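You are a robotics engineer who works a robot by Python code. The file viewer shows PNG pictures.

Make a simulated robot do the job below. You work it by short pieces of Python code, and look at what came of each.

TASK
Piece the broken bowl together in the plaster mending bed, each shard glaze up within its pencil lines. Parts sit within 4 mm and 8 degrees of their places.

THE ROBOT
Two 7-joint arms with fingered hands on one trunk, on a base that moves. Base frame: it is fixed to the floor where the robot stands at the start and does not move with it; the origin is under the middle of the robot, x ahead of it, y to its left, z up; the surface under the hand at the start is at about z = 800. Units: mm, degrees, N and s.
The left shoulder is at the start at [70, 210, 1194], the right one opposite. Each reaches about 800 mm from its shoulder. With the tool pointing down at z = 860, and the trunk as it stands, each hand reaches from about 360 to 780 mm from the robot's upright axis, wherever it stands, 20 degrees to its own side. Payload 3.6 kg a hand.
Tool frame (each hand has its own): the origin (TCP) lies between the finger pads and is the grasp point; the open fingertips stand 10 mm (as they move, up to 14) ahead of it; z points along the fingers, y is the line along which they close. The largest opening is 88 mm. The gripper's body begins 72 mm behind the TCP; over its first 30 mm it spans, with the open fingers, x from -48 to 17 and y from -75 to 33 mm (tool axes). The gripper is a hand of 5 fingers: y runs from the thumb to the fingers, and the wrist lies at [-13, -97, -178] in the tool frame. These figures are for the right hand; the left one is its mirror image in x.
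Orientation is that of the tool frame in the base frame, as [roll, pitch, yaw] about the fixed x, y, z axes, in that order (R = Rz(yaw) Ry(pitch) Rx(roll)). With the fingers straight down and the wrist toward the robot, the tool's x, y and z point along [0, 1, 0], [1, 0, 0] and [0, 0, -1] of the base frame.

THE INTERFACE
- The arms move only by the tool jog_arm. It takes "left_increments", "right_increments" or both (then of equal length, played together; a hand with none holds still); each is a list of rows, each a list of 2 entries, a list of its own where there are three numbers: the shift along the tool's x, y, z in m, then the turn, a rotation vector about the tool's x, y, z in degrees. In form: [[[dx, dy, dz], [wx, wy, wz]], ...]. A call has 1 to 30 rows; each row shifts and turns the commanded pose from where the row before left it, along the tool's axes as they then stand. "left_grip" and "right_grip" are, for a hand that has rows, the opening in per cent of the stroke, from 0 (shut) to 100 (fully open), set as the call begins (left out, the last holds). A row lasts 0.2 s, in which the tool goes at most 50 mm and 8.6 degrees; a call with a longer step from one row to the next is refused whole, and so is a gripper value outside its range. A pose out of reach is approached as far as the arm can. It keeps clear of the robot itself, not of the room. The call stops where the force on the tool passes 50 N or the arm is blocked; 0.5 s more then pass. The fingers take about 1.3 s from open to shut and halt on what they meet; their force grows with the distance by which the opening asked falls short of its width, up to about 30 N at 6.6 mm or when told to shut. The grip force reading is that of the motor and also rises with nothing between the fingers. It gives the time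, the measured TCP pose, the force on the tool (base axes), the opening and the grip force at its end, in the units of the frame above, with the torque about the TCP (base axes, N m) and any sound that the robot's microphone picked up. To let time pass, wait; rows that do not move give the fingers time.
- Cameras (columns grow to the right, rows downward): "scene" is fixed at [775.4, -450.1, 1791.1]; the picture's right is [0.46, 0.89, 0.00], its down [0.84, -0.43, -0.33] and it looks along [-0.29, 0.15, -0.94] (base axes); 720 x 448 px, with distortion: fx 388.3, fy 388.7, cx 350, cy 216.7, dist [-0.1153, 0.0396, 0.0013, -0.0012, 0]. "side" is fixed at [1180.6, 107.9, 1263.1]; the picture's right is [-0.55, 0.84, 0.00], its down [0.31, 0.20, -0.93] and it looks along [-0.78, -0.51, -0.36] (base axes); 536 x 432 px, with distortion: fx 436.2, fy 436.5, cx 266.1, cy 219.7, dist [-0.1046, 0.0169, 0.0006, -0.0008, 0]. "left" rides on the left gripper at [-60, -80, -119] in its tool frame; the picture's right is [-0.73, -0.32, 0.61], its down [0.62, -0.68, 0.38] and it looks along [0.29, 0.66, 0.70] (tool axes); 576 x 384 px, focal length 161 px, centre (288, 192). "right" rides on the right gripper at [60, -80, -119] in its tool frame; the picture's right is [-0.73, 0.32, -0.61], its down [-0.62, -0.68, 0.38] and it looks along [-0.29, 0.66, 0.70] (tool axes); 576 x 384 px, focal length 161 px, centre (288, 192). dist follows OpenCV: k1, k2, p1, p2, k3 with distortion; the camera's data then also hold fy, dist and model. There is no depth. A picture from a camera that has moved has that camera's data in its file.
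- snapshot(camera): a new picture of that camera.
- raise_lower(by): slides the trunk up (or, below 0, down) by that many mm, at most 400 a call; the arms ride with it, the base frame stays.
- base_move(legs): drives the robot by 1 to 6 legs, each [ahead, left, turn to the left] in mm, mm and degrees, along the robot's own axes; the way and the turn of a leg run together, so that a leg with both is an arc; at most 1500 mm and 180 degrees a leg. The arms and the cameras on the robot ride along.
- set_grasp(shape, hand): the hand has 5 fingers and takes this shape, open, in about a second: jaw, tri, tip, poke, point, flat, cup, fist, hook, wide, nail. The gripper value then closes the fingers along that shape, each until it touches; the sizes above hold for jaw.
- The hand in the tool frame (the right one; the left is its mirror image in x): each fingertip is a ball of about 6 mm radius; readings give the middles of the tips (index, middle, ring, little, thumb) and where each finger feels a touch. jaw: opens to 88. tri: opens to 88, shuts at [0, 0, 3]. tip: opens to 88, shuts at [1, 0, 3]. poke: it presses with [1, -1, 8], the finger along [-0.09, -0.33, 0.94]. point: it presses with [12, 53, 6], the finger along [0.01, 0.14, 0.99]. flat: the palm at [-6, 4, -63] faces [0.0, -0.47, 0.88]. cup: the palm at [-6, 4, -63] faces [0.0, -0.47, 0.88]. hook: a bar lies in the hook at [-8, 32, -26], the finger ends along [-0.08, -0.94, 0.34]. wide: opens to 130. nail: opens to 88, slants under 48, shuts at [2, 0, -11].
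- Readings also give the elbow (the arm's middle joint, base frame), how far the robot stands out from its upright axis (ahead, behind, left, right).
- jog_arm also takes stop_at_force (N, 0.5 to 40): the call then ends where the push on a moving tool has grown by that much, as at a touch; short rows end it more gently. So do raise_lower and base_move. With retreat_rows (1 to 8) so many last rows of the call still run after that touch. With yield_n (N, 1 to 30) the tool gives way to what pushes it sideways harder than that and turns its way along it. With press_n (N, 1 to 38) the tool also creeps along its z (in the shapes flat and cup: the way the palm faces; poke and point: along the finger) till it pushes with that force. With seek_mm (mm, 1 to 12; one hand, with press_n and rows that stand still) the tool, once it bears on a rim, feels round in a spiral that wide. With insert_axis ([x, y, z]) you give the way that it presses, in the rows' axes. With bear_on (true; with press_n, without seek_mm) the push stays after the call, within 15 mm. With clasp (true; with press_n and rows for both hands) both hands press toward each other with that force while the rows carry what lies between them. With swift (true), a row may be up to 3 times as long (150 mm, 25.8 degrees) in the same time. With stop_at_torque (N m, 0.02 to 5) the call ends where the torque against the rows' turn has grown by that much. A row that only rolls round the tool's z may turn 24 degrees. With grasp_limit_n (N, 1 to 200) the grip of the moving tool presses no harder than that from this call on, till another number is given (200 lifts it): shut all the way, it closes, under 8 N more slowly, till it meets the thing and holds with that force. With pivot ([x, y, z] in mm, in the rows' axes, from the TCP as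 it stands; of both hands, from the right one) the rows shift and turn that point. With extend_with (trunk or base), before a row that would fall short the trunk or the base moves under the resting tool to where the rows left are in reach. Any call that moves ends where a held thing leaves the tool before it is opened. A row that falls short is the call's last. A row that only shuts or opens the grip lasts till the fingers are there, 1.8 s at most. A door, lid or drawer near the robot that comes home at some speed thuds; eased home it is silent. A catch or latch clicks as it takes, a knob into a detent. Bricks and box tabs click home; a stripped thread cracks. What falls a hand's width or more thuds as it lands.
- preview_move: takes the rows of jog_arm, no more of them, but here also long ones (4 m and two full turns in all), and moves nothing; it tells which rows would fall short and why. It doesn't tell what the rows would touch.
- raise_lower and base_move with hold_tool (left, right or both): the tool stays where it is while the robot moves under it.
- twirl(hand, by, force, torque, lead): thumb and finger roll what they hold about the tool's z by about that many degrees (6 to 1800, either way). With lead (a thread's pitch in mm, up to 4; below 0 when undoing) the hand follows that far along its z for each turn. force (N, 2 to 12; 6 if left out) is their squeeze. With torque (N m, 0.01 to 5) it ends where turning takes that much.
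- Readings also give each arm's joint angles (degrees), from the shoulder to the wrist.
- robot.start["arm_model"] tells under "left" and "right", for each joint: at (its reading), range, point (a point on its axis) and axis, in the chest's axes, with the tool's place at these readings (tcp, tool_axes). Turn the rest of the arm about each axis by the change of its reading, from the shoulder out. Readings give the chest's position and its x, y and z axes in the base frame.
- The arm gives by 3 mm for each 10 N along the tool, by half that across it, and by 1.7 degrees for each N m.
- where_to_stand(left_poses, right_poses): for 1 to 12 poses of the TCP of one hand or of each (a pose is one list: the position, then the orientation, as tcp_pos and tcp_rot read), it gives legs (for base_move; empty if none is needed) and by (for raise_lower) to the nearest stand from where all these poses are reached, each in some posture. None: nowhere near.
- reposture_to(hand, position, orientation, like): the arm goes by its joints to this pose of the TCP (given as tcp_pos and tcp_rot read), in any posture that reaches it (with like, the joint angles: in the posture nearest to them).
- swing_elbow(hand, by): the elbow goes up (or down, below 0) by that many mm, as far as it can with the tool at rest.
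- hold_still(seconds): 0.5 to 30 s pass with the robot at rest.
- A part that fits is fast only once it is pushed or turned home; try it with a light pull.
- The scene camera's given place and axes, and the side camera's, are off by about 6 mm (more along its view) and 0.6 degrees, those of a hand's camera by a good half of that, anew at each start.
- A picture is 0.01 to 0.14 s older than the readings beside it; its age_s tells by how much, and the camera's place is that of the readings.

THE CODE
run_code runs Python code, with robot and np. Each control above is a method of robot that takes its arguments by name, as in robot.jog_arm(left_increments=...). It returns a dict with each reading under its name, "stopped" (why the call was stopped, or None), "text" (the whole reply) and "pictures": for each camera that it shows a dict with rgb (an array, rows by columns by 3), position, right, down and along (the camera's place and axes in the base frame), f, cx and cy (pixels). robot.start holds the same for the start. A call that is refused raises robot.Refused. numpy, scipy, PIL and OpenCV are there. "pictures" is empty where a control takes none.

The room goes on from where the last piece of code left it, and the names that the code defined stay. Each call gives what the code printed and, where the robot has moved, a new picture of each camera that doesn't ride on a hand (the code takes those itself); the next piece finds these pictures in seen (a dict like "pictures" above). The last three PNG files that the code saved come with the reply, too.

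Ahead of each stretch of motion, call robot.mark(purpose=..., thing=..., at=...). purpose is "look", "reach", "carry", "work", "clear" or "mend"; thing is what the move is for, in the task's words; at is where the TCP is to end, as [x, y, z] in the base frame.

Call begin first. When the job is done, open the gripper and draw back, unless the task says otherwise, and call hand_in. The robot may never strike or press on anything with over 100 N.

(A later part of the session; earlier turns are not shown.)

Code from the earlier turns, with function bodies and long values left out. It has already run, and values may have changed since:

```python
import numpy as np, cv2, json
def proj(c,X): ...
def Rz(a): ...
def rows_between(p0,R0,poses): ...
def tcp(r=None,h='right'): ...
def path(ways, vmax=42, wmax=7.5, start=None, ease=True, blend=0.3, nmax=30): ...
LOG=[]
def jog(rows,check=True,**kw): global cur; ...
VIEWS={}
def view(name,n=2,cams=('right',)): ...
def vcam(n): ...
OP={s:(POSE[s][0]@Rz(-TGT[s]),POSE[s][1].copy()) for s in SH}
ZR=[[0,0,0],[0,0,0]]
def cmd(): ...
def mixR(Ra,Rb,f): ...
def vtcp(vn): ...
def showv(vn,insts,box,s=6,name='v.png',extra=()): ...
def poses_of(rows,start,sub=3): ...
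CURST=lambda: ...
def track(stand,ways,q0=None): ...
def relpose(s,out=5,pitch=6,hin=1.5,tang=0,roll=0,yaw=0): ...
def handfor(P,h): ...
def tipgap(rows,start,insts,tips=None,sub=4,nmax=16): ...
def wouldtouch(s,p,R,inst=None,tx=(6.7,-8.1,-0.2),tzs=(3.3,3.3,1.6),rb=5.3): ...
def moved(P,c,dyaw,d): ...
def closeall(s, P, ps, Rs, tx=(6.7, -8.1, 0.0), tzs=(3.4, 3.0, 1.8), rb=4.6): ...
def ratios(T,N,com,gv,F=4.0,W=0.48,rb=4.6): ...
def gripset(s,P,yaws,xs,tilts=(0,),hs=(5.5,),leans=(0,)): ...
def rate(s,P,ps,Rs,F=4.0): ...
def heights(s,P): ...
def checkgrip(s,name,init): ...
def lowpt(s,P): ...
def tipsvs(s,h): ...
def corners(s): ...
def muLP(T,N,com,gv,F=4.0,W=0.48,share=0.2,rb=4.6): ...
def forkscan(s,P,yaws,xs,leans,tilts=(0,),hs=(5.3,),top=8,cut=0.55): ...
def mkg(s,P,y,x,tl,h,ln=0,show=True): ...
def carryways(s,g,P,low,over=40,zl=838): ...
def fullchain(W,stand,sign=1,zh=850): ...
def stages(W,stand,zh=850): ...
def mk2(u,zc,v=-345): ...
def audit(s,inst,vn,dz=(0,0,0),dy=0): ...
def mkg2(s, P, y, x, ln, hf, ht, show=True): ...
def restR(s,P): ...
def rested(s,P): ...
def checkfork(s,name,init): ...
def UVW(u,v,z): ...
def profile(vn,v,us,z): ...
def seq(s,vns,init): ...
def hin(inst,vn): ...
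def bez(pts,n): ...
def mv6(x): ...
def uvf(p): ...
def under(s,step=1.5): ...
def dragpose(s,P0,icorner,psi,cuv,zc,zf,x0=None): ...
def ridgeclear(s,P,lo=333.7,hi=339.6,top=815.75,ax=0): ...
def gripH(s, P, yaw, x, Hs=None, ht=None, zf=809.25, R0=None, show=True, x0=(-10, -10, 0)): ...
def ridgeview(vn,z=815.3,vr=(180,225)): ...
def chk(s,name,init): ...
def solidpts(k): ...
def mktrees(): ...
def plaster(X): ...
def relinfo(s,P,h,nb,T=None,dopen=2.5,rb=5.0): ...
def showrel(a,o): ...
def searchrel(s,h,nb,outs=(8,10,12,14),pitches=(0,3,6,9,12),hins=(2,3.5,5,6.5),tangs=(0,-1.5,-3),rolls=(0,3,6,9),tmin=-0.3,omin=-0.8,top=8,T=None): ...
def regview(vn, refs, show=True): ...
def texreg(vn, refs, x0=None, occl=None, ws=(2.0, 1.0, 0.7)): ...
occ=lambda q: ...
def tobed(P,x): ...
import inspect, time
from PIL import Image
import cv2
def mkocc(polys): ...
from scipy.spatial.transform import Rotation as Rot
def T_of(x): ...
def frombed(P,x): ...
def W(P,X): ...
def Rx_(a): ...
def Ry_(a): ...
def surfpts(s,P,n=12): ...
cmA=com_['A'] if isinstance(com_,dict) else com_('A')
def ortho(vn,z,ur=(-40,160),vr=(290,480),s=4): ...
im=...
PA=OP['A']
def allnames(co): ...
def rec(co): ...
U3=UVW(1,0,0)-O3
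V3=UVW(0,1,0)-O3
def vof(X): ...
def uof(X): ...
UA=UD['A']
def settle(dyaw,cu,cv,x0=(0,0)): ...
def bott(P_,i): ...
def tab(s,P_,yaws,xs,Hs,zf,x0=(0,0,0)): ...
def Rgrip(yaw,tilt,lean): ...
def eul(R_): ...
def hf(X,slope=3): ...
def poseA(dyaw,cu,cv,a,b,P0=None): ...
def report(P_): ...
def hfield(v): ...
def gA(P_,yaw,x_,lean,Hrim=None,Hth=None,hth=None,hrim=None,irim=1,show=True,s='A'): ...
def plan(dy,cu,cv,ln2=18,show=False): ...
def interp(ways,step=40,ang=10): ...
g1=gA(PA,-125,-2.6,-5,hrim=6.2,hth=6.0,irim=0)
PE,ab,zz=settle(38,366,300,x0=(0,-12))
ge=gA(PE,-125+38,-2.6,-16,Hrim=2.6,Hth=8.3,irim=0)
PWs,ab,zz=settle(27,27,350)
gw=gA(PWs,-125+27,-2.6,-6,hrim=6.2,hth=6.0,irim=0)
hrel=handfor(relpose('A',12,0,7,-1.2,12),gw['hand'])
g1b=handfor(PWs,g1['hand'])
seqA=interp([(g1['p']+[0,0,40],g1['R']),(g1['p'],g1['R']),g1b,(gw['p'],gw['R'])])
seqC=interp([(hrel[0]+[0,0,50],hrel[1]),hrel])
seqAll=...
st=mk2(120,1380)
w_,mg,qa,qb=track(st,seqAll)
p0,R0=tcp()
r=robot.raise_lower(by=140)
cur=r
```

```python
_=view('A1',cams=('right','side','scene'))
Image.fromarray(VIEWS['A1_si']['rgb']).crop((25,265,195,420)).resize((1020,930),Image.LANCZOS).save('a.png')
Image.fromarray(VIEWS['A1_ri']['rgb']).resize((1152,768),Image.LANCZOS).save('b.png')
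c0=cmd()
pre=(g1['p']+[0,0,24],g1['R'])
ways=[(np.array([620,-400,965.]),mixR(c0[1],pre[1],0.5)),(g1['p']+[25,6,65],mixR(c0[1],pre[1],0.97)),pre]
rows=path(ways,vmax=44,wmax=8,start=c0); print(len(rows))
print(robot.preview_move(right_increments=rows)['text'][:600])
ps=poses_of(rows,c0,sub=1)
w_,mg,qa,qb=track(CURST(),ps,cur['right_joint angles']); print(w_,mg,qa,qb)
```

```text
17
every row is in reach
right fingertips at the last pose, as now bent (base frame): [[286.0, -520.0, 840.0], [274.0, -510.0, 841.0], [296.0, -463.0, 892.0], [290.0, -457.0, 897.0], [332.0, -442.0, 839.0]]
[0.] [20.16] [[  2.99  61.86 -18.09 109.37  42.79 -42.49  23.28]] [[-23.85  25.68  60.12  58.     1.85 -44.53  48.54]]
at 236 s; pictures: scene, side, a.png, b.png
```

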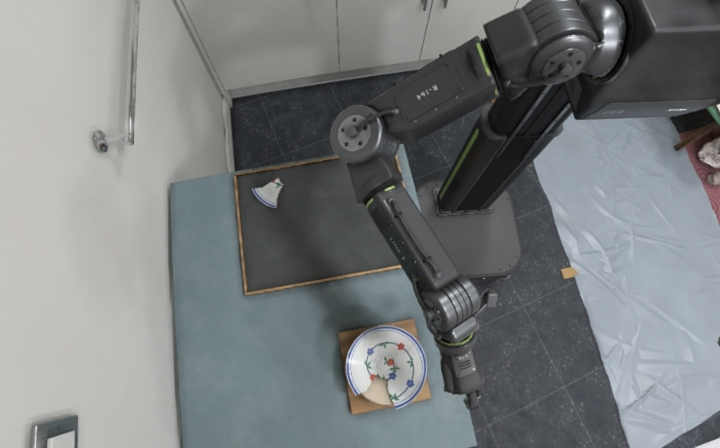

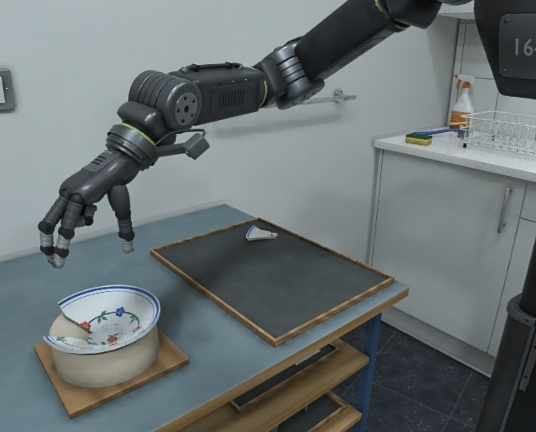

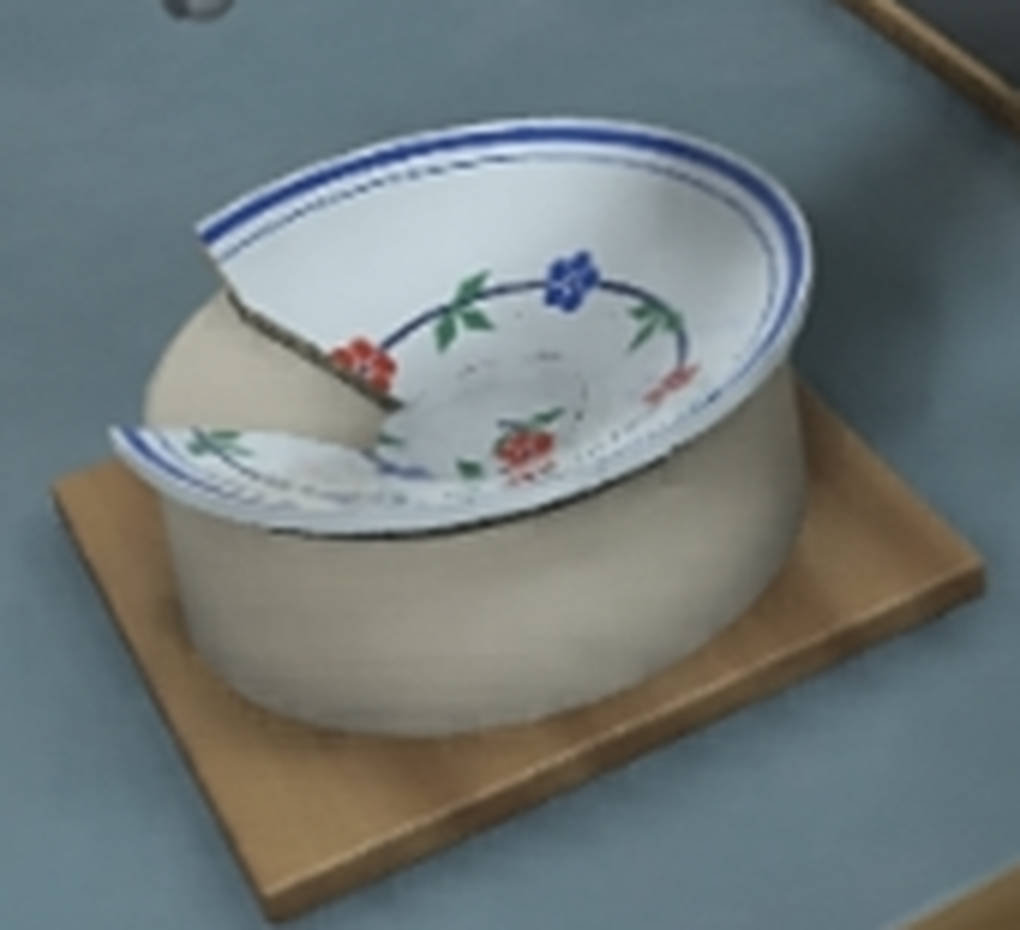

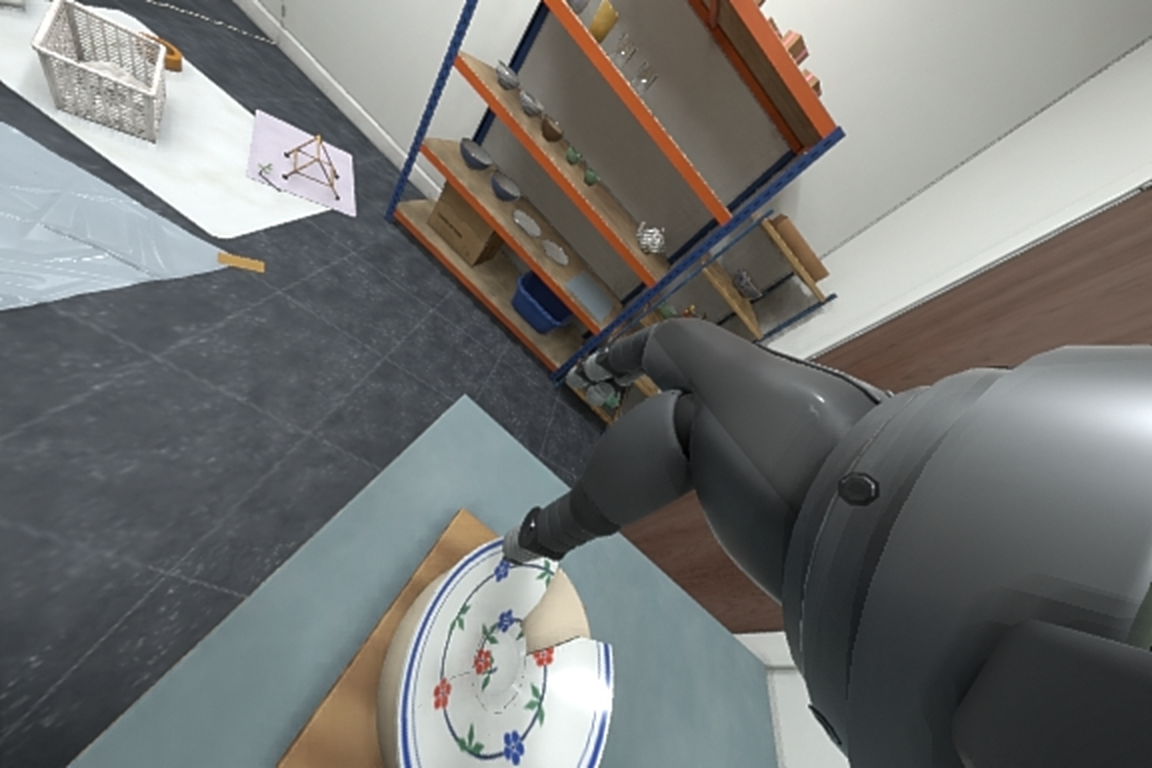

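```python
robot.mark(purpose='reach',thing='last shard (A) on the tray',at=[float(v) for v in pre[0]])
r=jog(rows,right_grip=91)
P,p,R=chk('A','Aa',PA)
showv('Aa_ri',['A@Aa'],(200,150,400,330),s=6,name='v.png')
print(np.round(uvf(W(P,cmA)),1),np.round(uvf(W(PA,cmA)),1))
```

```text
t 239.7 stop None pos [304.2, -479.8, 842.1] rot [178.3, 4.8, -35.3] F [0.1, 0.0, -0.1] T [0.0, 0.0, 0.0] w 80.8 ff 0.0
   tips [[7.9, 45.7, 3.4], [-8.2, 46.2, 4.2], [-0.4, -47.4, 2.2]] q [-36.3, 33.5, 41.7, 59.2, 11.6, -43.0, 68.9] chest [565.5, 192.5, 1380.8]
    right joints allow a turn about the tool's z of [60.0, -30.0]
A@Aa edges {'Aa_ri': 58} dense ['Aa_ri'] sd [0.29 0.15 0.59 0.52 0.36 0.1 ]
tcp [ 305.15 -479.86  843.79] Y [-190. -190.  190.] H [ 12.1  16.9 -63. ] [[-0.21, 0.96, 0.19], [-0.12, 0.97, 0.2], [0.02, -0.99, 0.14]] com [  7.1 -11.5  28.6] | COM uv [ 74.5 366.3 814.4] tilt [-0.3  0.6  0. ] low 810.7 thumb z 846.9
[ 74.5 366.3 814.4] [ 73.5 366.2 812.7]
at 240 s; pictures: scene, side, v.png
```

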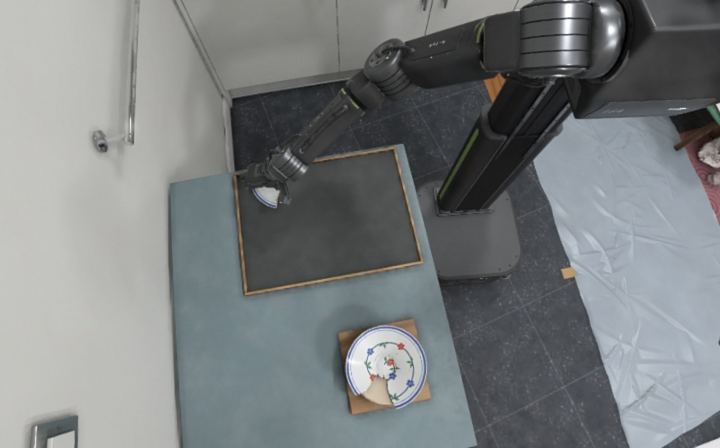

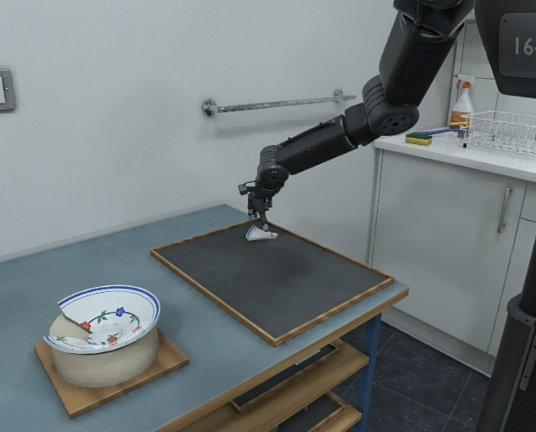

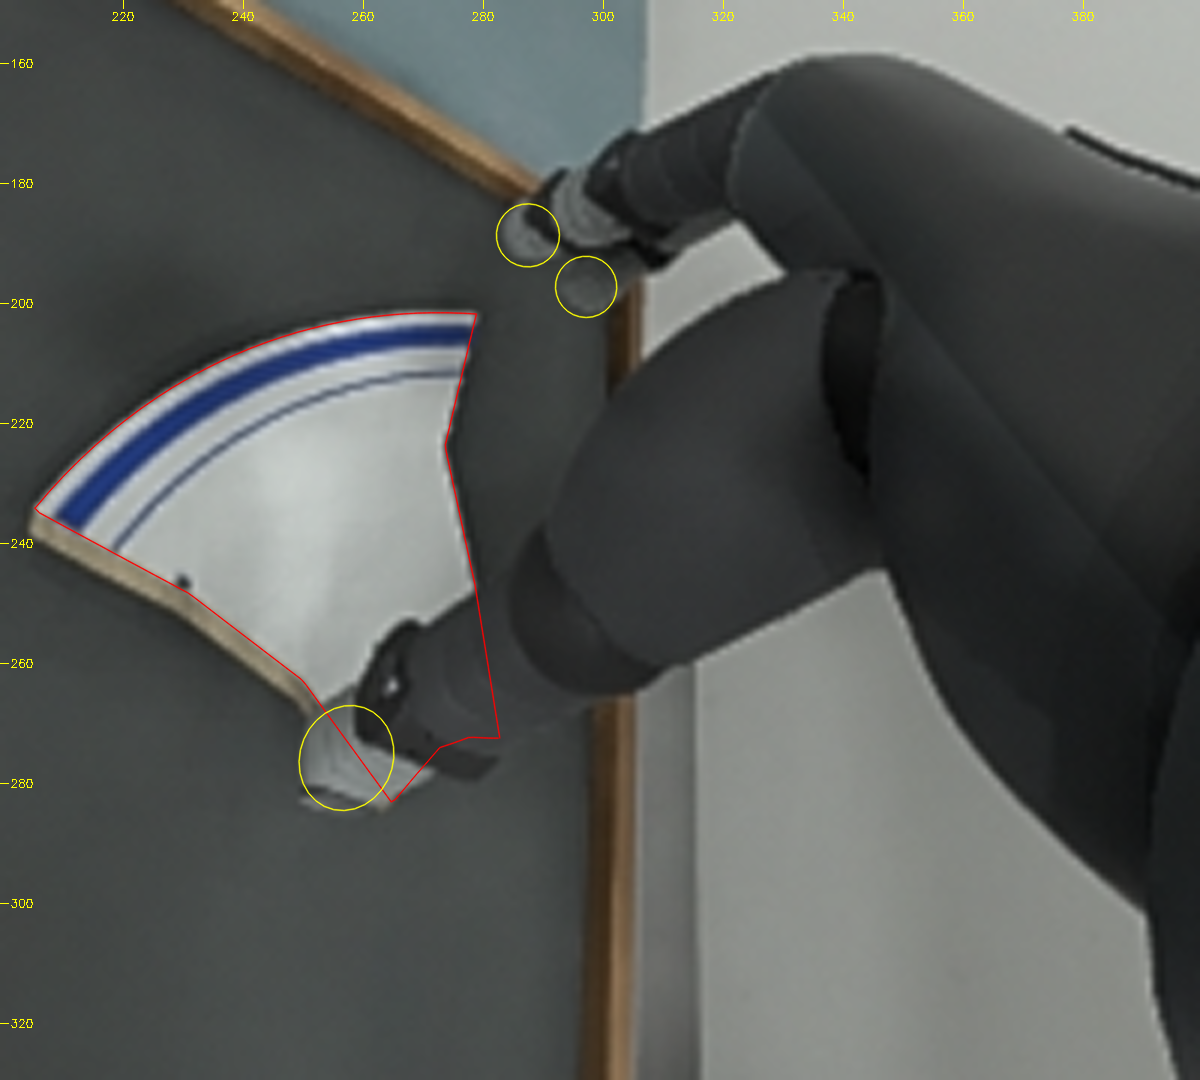

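```python
pv,Rv=vtcp('Aa_ri'); pr_,Rr_=tcp(); dv=pr_-pv; print(dv, np.degrees(Rot.from_matrix(Rr_@Rv.T).as_rotvec()))
PA1=rested('A',(P[0],P[1]+dv)); print(np.round(uvf(W(PA1,cmA)),2),lowpt('A',PA1), np.degrees(Rot.from_matrix(PA1[0]@PA[0].T).as_rotvec()))
def prof(vn,v_,us_,z):
    X=np.array([UVW(u_,v_,z) for u_ in us_]); q=proj(vcam(vn),X).astype(np.float32)
    return cv2.remap(VIEWS[vn]['f32'],q[:,0][None],q[:,1][None],cv2.INTER_LINEAR)[0]
us_=np.arange(-16,18,1.0)
for v_ in (300,320,335):
    print(v_,[int(c_[0]) for c_ in prof('Aa_ri',v_,us_,815.3-dv[2])])
print([int(u_) for u_ in us_])
im,d,f=ortho('Aa_ri',815.3-dv[2],ur=(-30,140),vr=(280,470),s=6); im.save('a.png')
print(np.round(uvf(vcam('Aa_ri')['pos']),1))
```

```text
[-0.95  0.06 -1.69] [-0.16 -0.05  0.07]
Traceback (most recent call last):
  File "code310", line 2, in <module>
    PA1=rested('A',(P[0],P[1]+dv)); print(np.round(uvf(W(PA1,cmA)),2),lowpt('A',PA1), np.degrees(Rot.from_matrix(PA1[0]@PA[0].T).as_rotvec()))
                                                       ~^^^^^^^^^
  File "code281", line 2, in W
    def W(P,X): return X@P[0].T+P[1]
                         ^^^^^^
AttributeError: 'tuple' object has no attribute 'T'
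at 240 s; pictures: none, as the robot has not moved
```

```python
rs=rested('A',(P[0],P[1]+dv)); print(len(rs),[type(a) for a in rs]); PA1=rs[0]
print(np.round(uvf(W(PA1,cmA)),2),lowpt('A',PA1), np.degrees(Rot.from_matrix(PA1[0]@PA[0].T).as_rotvec()))
def prof(vn,v_,us_,z):
    X=np.array([UVW(u_,v_,z) for u_ in us_]); q=proj(vcam(vn),X).astype(np.float32)
    return cv2.remap(VIEWS[vn]['f32'],q[:,0][None].copy(),q[:,1][None].copy(),cv2.INTER_LINEAR)[0]
us_=np.arange(-16,18,1.0)
for v_ in (300,320,335):
    print(v_,[int(c_[0]) for c_ in prof('Aa_ri',v_,us_,815.3-dv[2])])
print([int(u_) for u_ in us_])
im,d,f=ortho('Aa_ri',815.3-dv[2],ur=(-30,140),vr=(280,470),s=6); im.save('a.png')
print(np.round(uvf(vcam('Aa_ri')['pos']),1))
```

```text
2 [<class 'tuple'>, <class 'numpy.float64'>]
[ 73.57 366.55 812.48] [ 326.14 -500.96  808.8 ] [ 0.27 -0.24  0.07]
300 [92, 94, 95, 96, 96, 96, 97, 98, 98, 99, 100, 101, 101, 103, 112, 117, 120, 119, 122, 127, 131, 118, 92, 74, 65, 64, 63, 60, 58, 60, 61, 62, 63, 63]
320 [96, 96, 98, 101, 102, 103, 105, 106, 106, 107, 108, 108, 108, 109, 115, 121, 109, 103, 103, 106, 107, 99, 81, 59, 57, 55, 54, 52, 52, 56, 57, 58, 59, 60]
335 [96, 97, 100, 102, 104, 105, 107, 108, 109, 109, 109, 109, 109, 111, 115, 123, 112, 96, 102, 105, 107, 96, 79, 70, 63, 62, 59, 56, 51, 49, 49, 51, 54, 56]
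[-16, -15, -14, -13, -12, -11, -10, -9, -8, -7, -6, -5, -4, -3, -2, -1, 0, 1, 2, 3, 4, 5, 6, 7, 8, 9, 10, 11, 12, 13, 14, 15, 16, 17]
[157.8 320.4 959.6]
at 240 s; pictures: a.png
```

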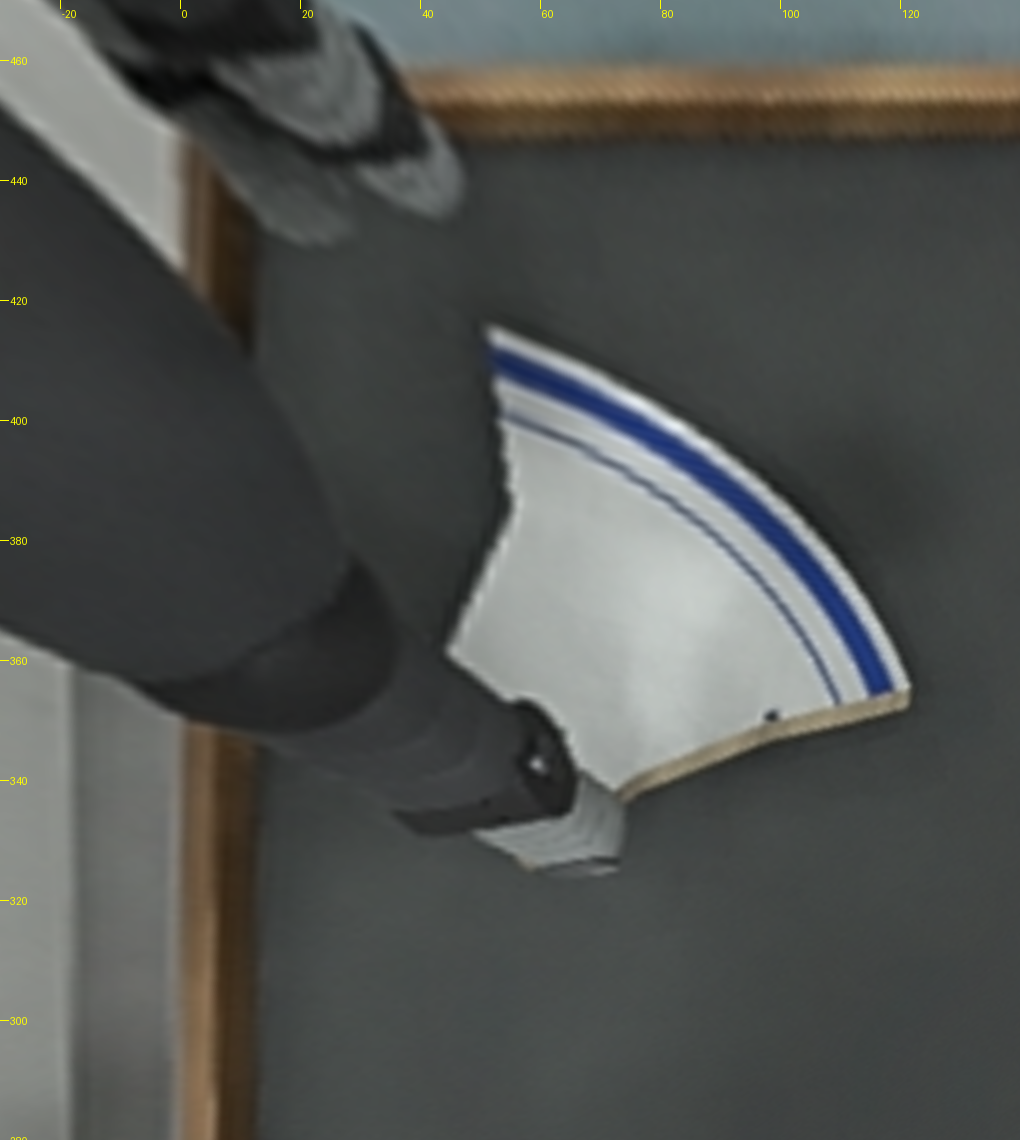

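```python
def tipsW(r):
    p_,R_=tcp(r); T=np.array(r['right_fingertips'])[[0,1,4]]; return T@R_.T+p_,p_,R_
for r_ in LOG:
    if r_['time']<140: continue
    B,p_,R_=tipsW(r_)
    if B[:,2].min()<817.5:
        tc=r_.get('right_touch'); s=''
        if tc:
            for j,k in enumerate((0,1,4)):
                if tc[k] is not None: s+=' %d:%s'%(k,np.round(R_@(np.array(tc[k])-np.array(r_['right_fingertips'][k])),1))
        print(r_['time'],'z',np.round(B[:,2],1),'thumb nominal %.1f'%((R_@np.array([0,r_['right_fingertips'][4][1],np.interp(-r_['right_fingertips'][4][1],[38,42,46,50],[3.0,2.7,2.1,1.0])])+p_)[2]),'w',r_['right_gripper_width'],'Fz',r_['right_contact_force'][2],s)
```

```text
143.1 z [820.7 816.1 814.7] thumb nominal 815.0 w 82.4 Fz 0.5 
143.8 z [816.  811.4 810. ] thumb nominal 810.3 w 82.4 Fz 0.3 
145.1 z [815.8 811.8 809.3] thumb nominal 809.7 w 78.0 Fz 1.0  0:[-1.4  6.   1.9] 1:[0.2 3.8 4.9] 4:[ 0.2 -5.3  1.8]
159.0 z [815.7 814.6 818.8] thumb nominal 818.5 w 86.1 Fz 0.0 
159.6 z [816.9 815.7 819.2] thumb nominal 818.9 w 86.1 Fz 0.6 
161.1 z [815.  816.4 816.7] thumb nominal 816.8 w 64.2 Fz 0.4  0:[ 4.4  1.5 -1.1] 1:[ 4.   2.  -2.4] 4:[-4.1  1.7 -0.7]
165.6 z [813.5 814.  811.7] thumb nominal 812.8 w 85.6 Fz 2.1  1:[-2.1 -0.4 -7.5] 4:[-1.   0.7 -4.7]
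166.7 z [812.8 813.3 812.8] thumb nominal 814.1 w 72.1 Fz 0.8  1:[ 0.2  1.8 -4.6]
168.1 z [813.1 813.7 813.3] thumb nominal 813.6 w 67.2 Fz 0.1  1:[ 2.6  2.2 -2.5] 4:[-3.3 -5.  -1.3]
184.6 z [816.3 818.9 818.3] thumb nominal 817.3 w 80.3 Fz -0.1 
185.1 z [815.8 818.4 817.8] thumb nominal 816.8 w 80.3 Fz -0.9 
186.6 z [813.9 818.4 817.2] thumb nominal 815.6 w 72.8 Fz 0.5  0:[-3.4 -1.7  2.7] 1:[-4.1  4.4 -0.6] 4:[ 4.6  2.3 -2.8]
195.0 z [814.8 819.4 812.9] thumb nominal 813.3 w 76.9 Fz 1.3  4:[-4.4  0.5 -5.4]
196.7 z [816.5 820.4 812.9] thumb nominal 813.8 w 68.3 Fz 2.9  0:[-1.2 -3.7  2.3] 1:[-3.6  2.8 -1.3] 4:[ 0.3  0.  -2.4]
206.7 z [816.4 819.4 812.8] thumb nominal 812.9 w 79.2 Fz 0.4  4:[-0.3 -0.9 -5.7]
208.0 z [815.8 819.8 813.4] thumb nominal 812.8 w 68.6 Fz 2.8  0:[-2.8 -3.3  1.6] 1:[-4.4  3.3 -1.4] 4:[-2.1  0.6 -5.5]
214.6 z [824.2 826.7 812.4] thumb nominal 812.9 w 81.4 Fz 1.1  4:[-2.5  0.1 -5.7]
216.1 z [823.4 827.3 814.3] thumb nominal 813.4 w 68.1 Fz 3.1  0:[-3.1 -2.8  2. ] 1:[-2.8  3.7 -1.9] 4:[ 0.1  1.1 -5.1]
218.0 z [842.7 845.7 815.3] thumb nominal 814.7 w 64.4 Fz 4.3  0:[-3.7 -1.5  0.7] 1:[-2.   3.  -2.3] 4:[ 2.7  0.6 -4.8]
219.0 z [839.8 842.9 817. ] thumb nominal 816.4 w 66.7 Fz 1.9  0:[-6.6 -1.   3.2] 1:[-1.1  3.6 -2.7] 4:[ 2.6 -2.  -3.9]
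220.0 z [838.8 844.  814.2] thumb nominal 814.9 w 71.6 Fz 0.8  4:[ 4.7 -0.2 -3.7]
222.2 z [815.5 820.1 827.4] thumb nominal 826.7 w 70.5 Fz -0.2 
223.7 z [823.2 826.2 815.8] thumb nominal 815.1 w 80.8 Fz 0.2 
225.0 z [821.6 824.6 814.6] thumb nominal 814.9 w 74.2 Fz 0.4  0:[-4.7 -3.7  2.8] 1:[-1.8  3.2 -1. ] 4:[ 5.4 -0.1  2.1]
at 240 s; pictures: none, as the robot has not moved
```

```python
PA0=PA; PA=PA1; OP['A']=PA1
g1=gA(PA,-125,-2.8,-5,hrim=5.9,hth=4.9,irim=0)
c0=cmd(); pr_,Rr_=tcp(); offc=c0[0]-pr_; dRc=c0[1]@Rr_.T; print('cmd-reading',offc,np.degrees(Rot.from_matrix(dRc).as_rotvec()))
tgt=(g1['p']+[0,0,0.6],g1['R'])
rows=rows_between(pr_,Rr_,[(pr_+(tgt[0]-pr_)*[f_xy,f_xy,f_z],mixR(Rr_,tgt[1],f_xy)) for f_xy,f_z in ((0.6,0.3),(1,0.62),(1,0.87),(1,1))])
print(np.round(np.array(rows).reshape(len(rows),6)*[1e3,1e3,1e3,1,1,1],1))
robot.mark(purpose='reach',thing='last shard (A) on the tray',at=[float(v) for v in tgt[0]])
r=jog(rows)
B,p_,R_=tipsW(r); print('tips z',B[:,2],'err',p_-tgt[0])
P,p,R=chk('A','Ab',(PA[0],PA[1]-dv))
showv('Ab_ri',['A@Ab'],(200,150,400,330),s=6,name='v.png')
```

```text
yaw -125 x -2.8 lean -5 tilt 2.0 Y [ 38.5  41.6 -40. ] H [1.2 5.1 3.9] [[-0.49, -0.75, -0.46], [0.78, -0.62, 0.12], [0.01, 0.94, 0.33]] com [  2.8 -10.2   4.3] h [5.9 7.7 4.9] u [62. 48. 80.] cost 0.00
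cmd-reading [1.78 0.46 1.04] [0. 0. 0.]
[[ 1.9 -0.6  7.1 -0.2 -0.1 -0.1]
 [ 1.6 -0.5  7.6 -0.1 -0.1 -0.1]
 [ 0.5 -0.2  6.   0.   0.   0. ]
 [ 0.3 -0.1  3.1  0.   0.   0. ]]
t 241.0 stop None pos [307.2, -478.6, 818.9] rot [178.1, 5.3, -35.3] F [0.2, 0.2, 0.1] T [0.01, 0.01, 0.0] w 80.8 ff 0.0
   tips [[7.9, 45.7, 3.4], [-8.2, 46.2, 4.2], [-0.4, -47.4, 2.2]] q [-30.8, 34.0, 39.3, 51.0, 8.0, -38.6, 69.6] chest [565.5, 192.3, 1380.8]
    right joints allow a turn about the tool's z of [50.0, -30.0]
tips z [816.3  817.   815.18] err [0.75 1.9  0.95]
A@Ab edges {'Ab_ri': 57} dense ['Ab_ri'] sd [0.19 0.1  0.25 0.27 0.26 0.09]
tcp [ 305.84 -480.09  817.57] Y [ 38.8  41.6 -39.4] H [2.  5.8 3.3] [[-0.49, -0.75, -0.44], [0.82, -0.56, 0.11], [0.02, 0.95, 0.31]] com [ 3.3 -9.7  4.3] | COM uv [ 73.1 366.9 812.6] tilt [ 0.9 -0.   0. ] low 808.3 thumb z 814.0
at 241 s; pictures: scene, side, v.png
```

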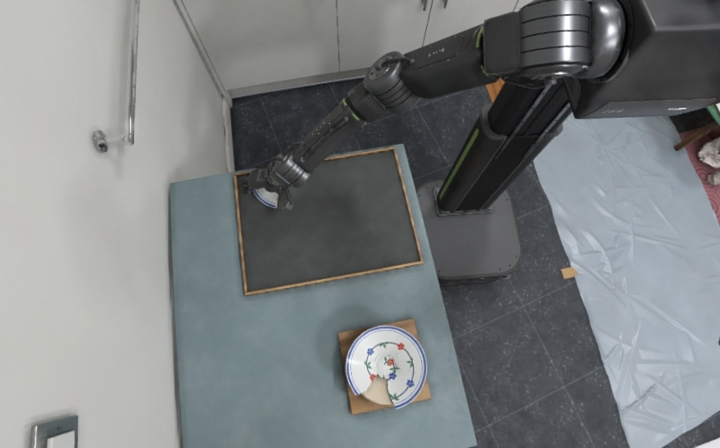

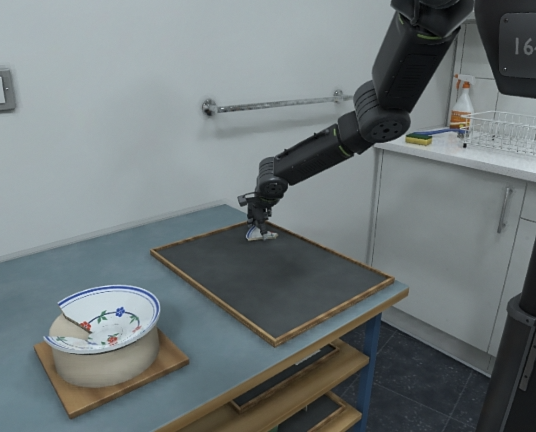

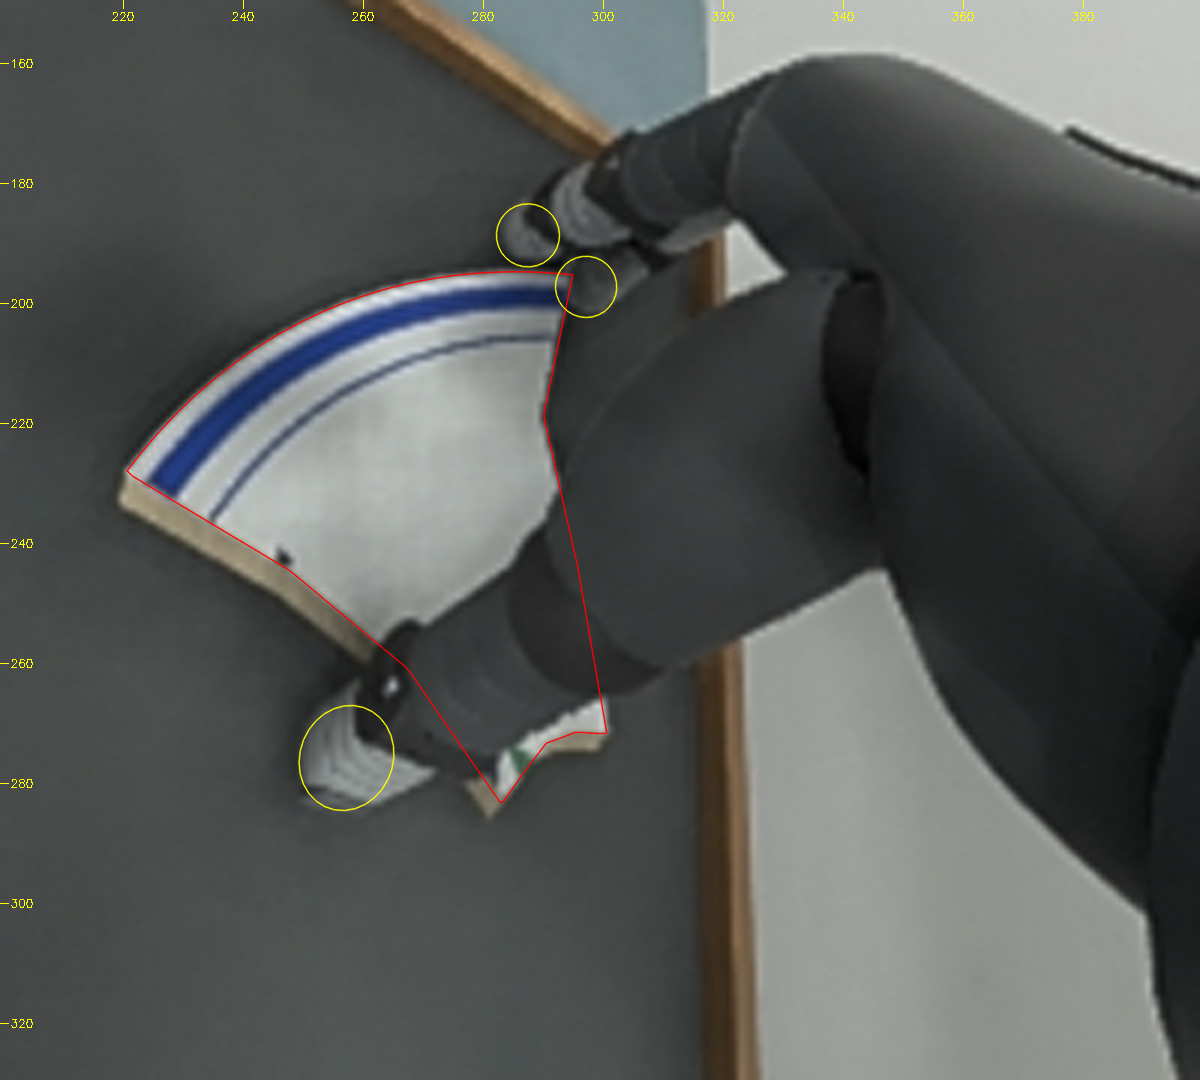

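```python
for v_ in (300,320,335):
    print(v_,[int(c_[0]) for c_ in prof('Ab_ri',v_,np.arange(-6,12,1.0),815.3)])
Pn=rested('A',P)[0]; print(np.round(uvf(W(Pn,cmA)),1))
h1=(R.T@Pn[0],R.T@(Pn[1]-p))
PA=Pn
DYW,CU,CV=25,27.5,362
PWs,ab,zz=settle(DYW,CU,CV); print(np.round(ab,1),report(PWs))
c_a=uvf(W(Pn,cmA))
def hoppose(f,g_,e_):
    R_=Rot.from_rotvec(np.radians(ab[0]*g_)*U3+np.radians(ab[1]*g_)*V3).as_matrix()@Rz(DYW*f)@Pn[0]
    c_=UVW(c_a[0]+(CU-c_a[0])*f,c_a[1]+(CV-c_a[1])*f,c_a[2]+(zz-c_a[2])*g_+e_)
    return (R_,c_-R_@cmA)
keys=[(0.10,0.55,4.5),(0.39,1,6.5),(0.70,1,6.5),(0.97,1,4.5),(1,1,0.6)]
HP=[hoppose(*k_) for k_ in keys]
prev=(0,0,0)
for k_ in keys:
    for s_ in (0.5,1):
        kk=np.array(prev)+(np.array(k_)-prev)*s_; P_=hoppose(*kk); X=W(P_,UA); print(np.round(kk,2),'clear %.1f'%((X[:,2]-hf(X)).min()))
    prev=k_
hop=rows_between(p,R,[handfor(P_,h1) for P_ in HP])
print(np.round(np.array(hop).reshape(len(hop),6)*[1e3,1e3,1e3,1,1,1],1), [round(float(np.linalg.norm(r_[1])),1) for r_ in hop])
print(robot.preview_move(right_increments=hop)['text'][:500])
w_,mg,qa,qb=track(CURST(),[handfor(P_,h1) for P_ in HP],cur['right_joint angles']); print(w_,mg,qa,qb)
```

```text
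300 [150, 151, 154, 147, 135, 113, 112, 117, 120, 105, 82, 67, 59, 58, 58, 56, 54, 49]
320 [152, 154, 156, 152, 139, 115, 112, 117, 119, 110, 82, 67, 59, 60, 60, 59, 57, 54]
335 [153, 155, 159, 149, 132, 123, 117, 122, 119, 103, 84, 63, 62, 61, 62, 60, 58, 53]
[ 73.1 366.9 812.5]
[ 2.  -6.5]  cR u27 h8.2 thL u19 h7.3 cL u64 h6.7 thR u7 h7.7 inR u-22 h17.0 inL u-8 h16.1
[0.05 0.28 2.25] clear 2.3
[0.1  0.55 4.5 ] clear 4.6
[0.25 0.78 5.5 ] clear 5.6
[0.39 1.   6.5 ] clear 6.6
[0.54 1.   6.5 ] clear 6.6
[0.7 1.  6.5] clear 6.5
[0.84 1.   5.5 ] clear 5.5
[0.97 1.   4.5 ] clear 4.5
[0.98 1.   2.55] clear 2.6
[1.  1.  0.6] clear 0.6
[[ -4.2   1.5  -6.2  -0.3  -3.6  -2.6]
 [-12.    2.6  -1.6  -0.4  -2.8  -7.3]
 [-12.6   0.8   2.9  -0.7   0.3  -7.7]
 [-10.5  -0.9   4.4  -0.6   0.2  -6.7]
 [ -0.4  -0.2   4.1  -0.1   0.   -0.7]] [4.5, 7.9, 7.7, 6.7, 0.8]
every row is in reach
right fingertips at the last pose, as now bent (base frame): [[269.0, -512.0, 817.0], [253.0, -509.0, 820.0], [259.0, -458.0, 873.0], [252.0, -456.0, 880.0], [277.0, -419.0, 821.0]]
[0.] [24.24] [[-31.32  34.73  38.34  51.6    7.76 -40.68  66.81]] [[-40.86  37.3   33.08  47.61  29.86 -20.8   39.3 ]]
at 241 s; pictures: scene, side
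```

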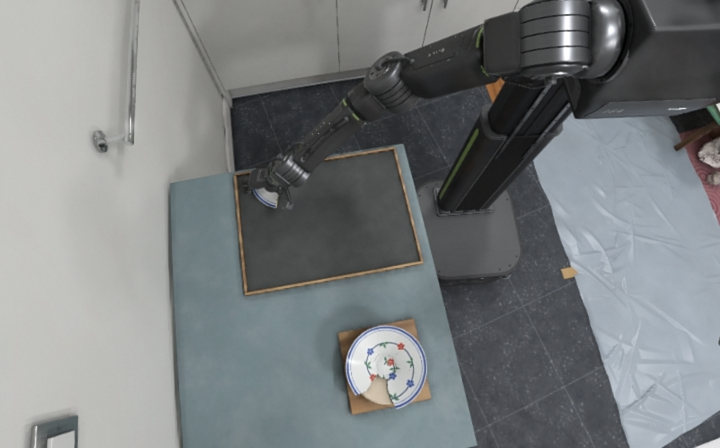

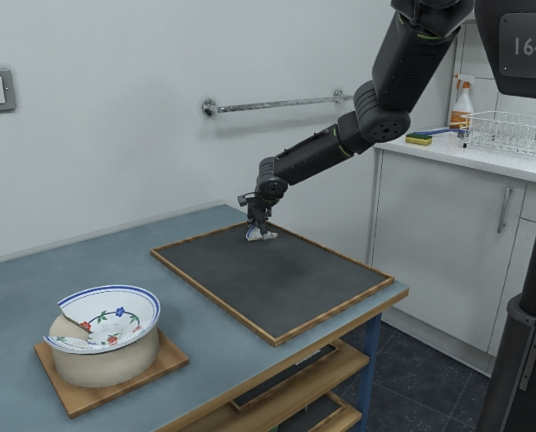

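```python
endp=handfor(HP[-1],h1)[0]
robot.mark(purpose='carry',thing='last shard (A): prop its narrow end on the tray frame for a firm grip',at=[float(v) for v in endp])
r=robot.jog_arm(right_increments=[ZR],right_grip=0,grasp_limit_n=5.0); LOG.append(r); cur=r
tc=r.get('right_touch'); ok=bool(tc) and all(tc[k] is not None for k in (0,1,4))
if ok:
    r2=robot.jog_arm(right_increments=hop); LOG.append(r2); cur=r2
for r_ in LOG[-2:]:
    print(r_['time'],r_['stopped'],r_['right_tcp_pos'],r_['right_tcp_rot'],'w',r_['right_gripper_width'],'ff',r_['right_finger_force'],'F',r_['right_contact_force'],[r_['right_fingertips'][k] for k in (0,1,4)],r_.get('right_touch'),[l for l in r_['text'].split('\n') if 'sound' in l or 'heard' in l])
print(ok)
P,p,R=chk('A','Ac',HP[-1] if ok else Pn)
showv('Ac_ri',['A@Ac'],(200,150,400,330),s=6,name='v.png')
```

```text
241.0 None [307.2, -478.6, 818.9] [178.1, 5.3, -35.3] w 80.8 ff 0.0 F [0.2, 0.2, 0.1] [[7.9, 45.7, 3.4], [-8.2, 46.2, 4.2], [-0.4, -47.4, 2.2]] None []
242.2 None [307.2, -478.6, 818.8] [178.0, 5.4, -35.2] w 65.6 ff 0.1 F [0.3, 1.0, -0.2] [[7.1, 43.4, 4.2], [-8.0, 33.5, 4.7], [0.3, -40.1, 1.4]] None []
False
A@Ac edges {'Ac_ri': 52} dense ['Ac_ri'] sd [0.27 0.14 0.33 0.31 0.3  0.09]
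tcp [ 305.76 -479.99  817.51] Y [ 39.7  34.2 -40. ] H [3.4 6.2 5.3] [[-0.5, -0.75, -0.43], [0.95, -0.26, 0.16], [0.06, 0.94, 0.32]] com [ 4.3 -9.8  2.9] | COM uv [ 74.2 367.1 813.9] tilt [ 1.2  1.8 -0. ] low 808.8 thumb z 813.9
at 242 s; pictures: scene, side, v.png
```

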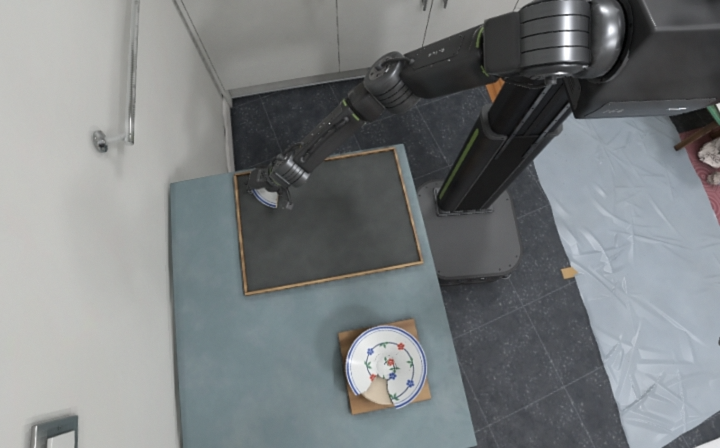

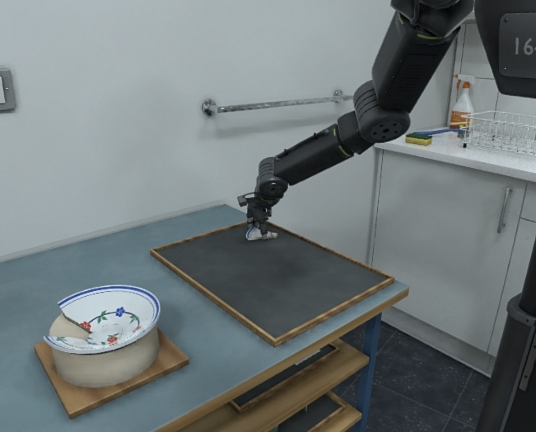

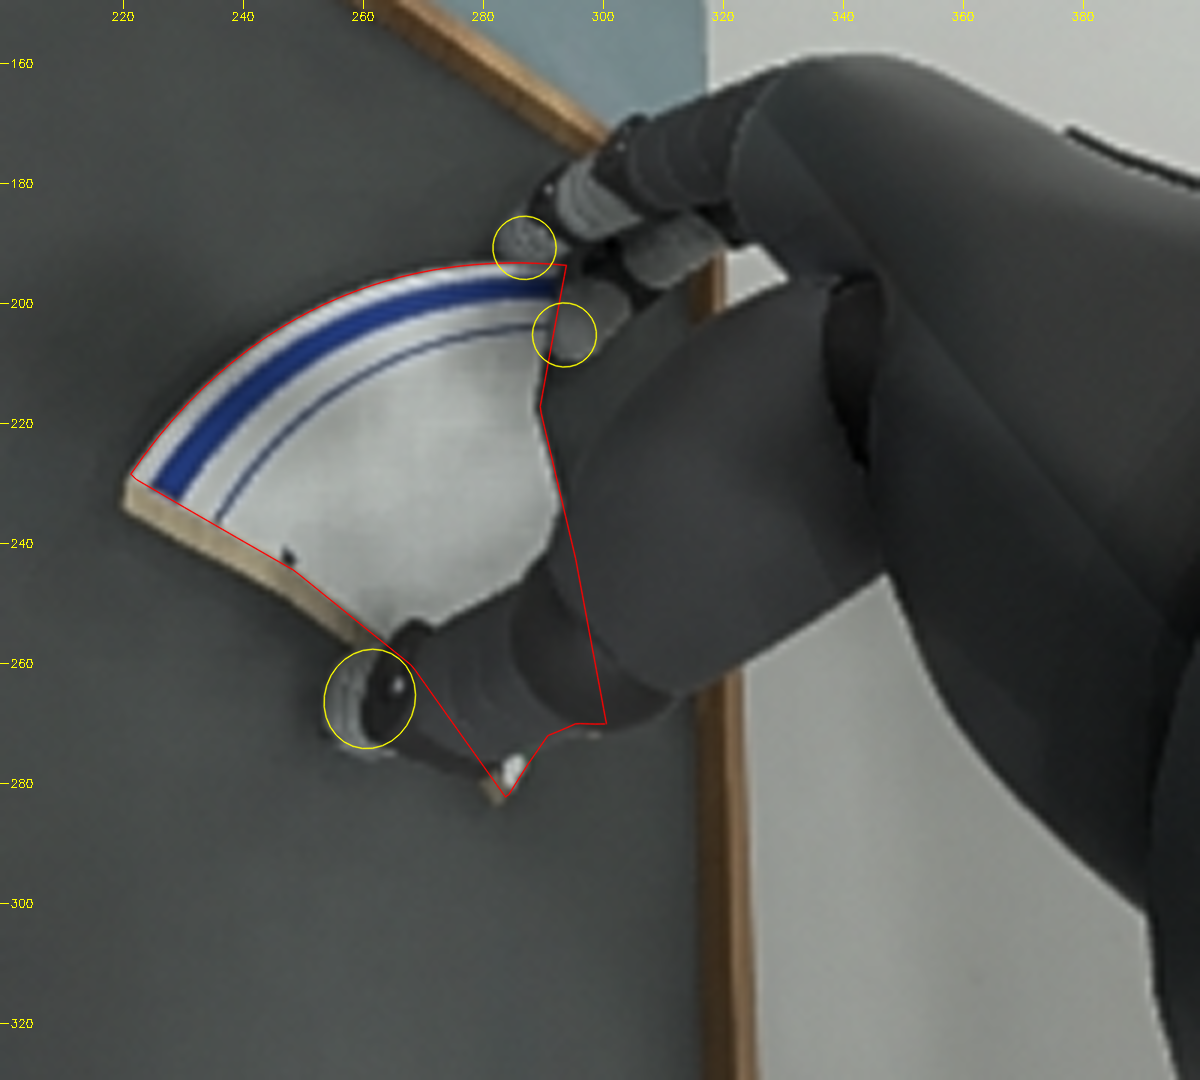

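```python
s_=VIEWS['Ac_ri']['state']; print(s_['time'],s_['right_gripper_width'],s_['right_finger_force'],s_['right_fingertips'],s_.get('right_touch'),s_['right_contact_force'])
print(LOG[-1]['text'])
time.sleep(0.5)
s_=robot.snapshot(camera='right'); print(s_.get('time'),s_.get('right_gripper_width'),s_.get('right_finger_force'),s_.get('right_fingertips'),s_.get('right_touch'))
a=Image.fromarray(VIEWS['Ab_ri']['rgb']).crop((245,170,325,290)).resize((640,960),Image.LANCZOS)
b=Image.fromarray(VIEWS['Ac_ri']['rgb']).crop((245,170,325,290)).resize((640,960),Image.LANCZOS)
Image.fromarray(np.hstack([np.array(a),np.array(b)])).save('a.png')
```

```text
242.2 65.6 0.1 [[7.1, 43.4, 4.2], [-8.0, 33.5, 4.7], [-21.8, -5.9, -47.0], [-29.5, -7.5, -51.7], [0.3, -40.1, 1.4]] None [0.3, 1.0, -0.2]
time: 242.2
left_tcp_pos: [1027.9, -85.5, 1338.8]
left_tcp_rot: [-179.9, -0.2, 66.8]
left_contact_force: [0.3, 0.6, 0.2]
left_mean force: [0.32, -0.13, 0.15]
left_wrist_torque: [-0.03, 0.0, 0.02]
left_gripper_width: 87.9
left_finger_force: 0.1
left_shape: jaw
left_fingertips: [[-4.7, 49.3, 2.2], [9.7, 50.0, 3.3], [22.6, 49.7, 0.4], [36.3, 47.9, -15.6], [0.1, -49.6, 2.1]]
left_joint angles: [116.2, 6.6, -97.4, 85.7, 79.8, -80.7, 80.6]
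left_elbow: [968.4, 256.1, 1516.0]
right_tcp_pos: [307.2, -478.6, 818.8]
right_tcp_rot: [178.0, 5.4, -35.2]
right_contact_force: [0.3, 1.0, -0.2]
right_mean force: [0.07, 0.32, 0.16]
right_wrist_torque: [0.01, 0.04, 0.06]
right_gripper_width: 65.6
right_finger_force: 0.1
right_shape: tri
right_fingertips: [[7.1, 43.4, 4.2], [-8.0, 33.5, 4.7], [-21.8, -5.9, -47.0], [-29.5, -7.5, -51.7], [0.3, -40.1, 1.4]]
right_joint angles: [-30.8, 34.0, 39.2, 50.9, 8.0, -38.6, 69.6]
right_elbow: [374.1, -156.7, 1160.9]
right joints allow a turn about the tool's z of: [50.0, -30.0]
trunk travel left (down, up): [-916.0, 24.0]
robot x, y, heading: [565.3, 195.4, -23.1]
stands out: [602.0, 267.0, 275.0, 779.0]
chest position: [565.4, 192.4, 1380.8]
chest axes: [[0.919, -0.3942, -0.0014], [0.3942, 0.919, 0.0019], [0.0005, -0.0023, 1.0]]
None None None None None
at 242 s; pictures: a.png
```

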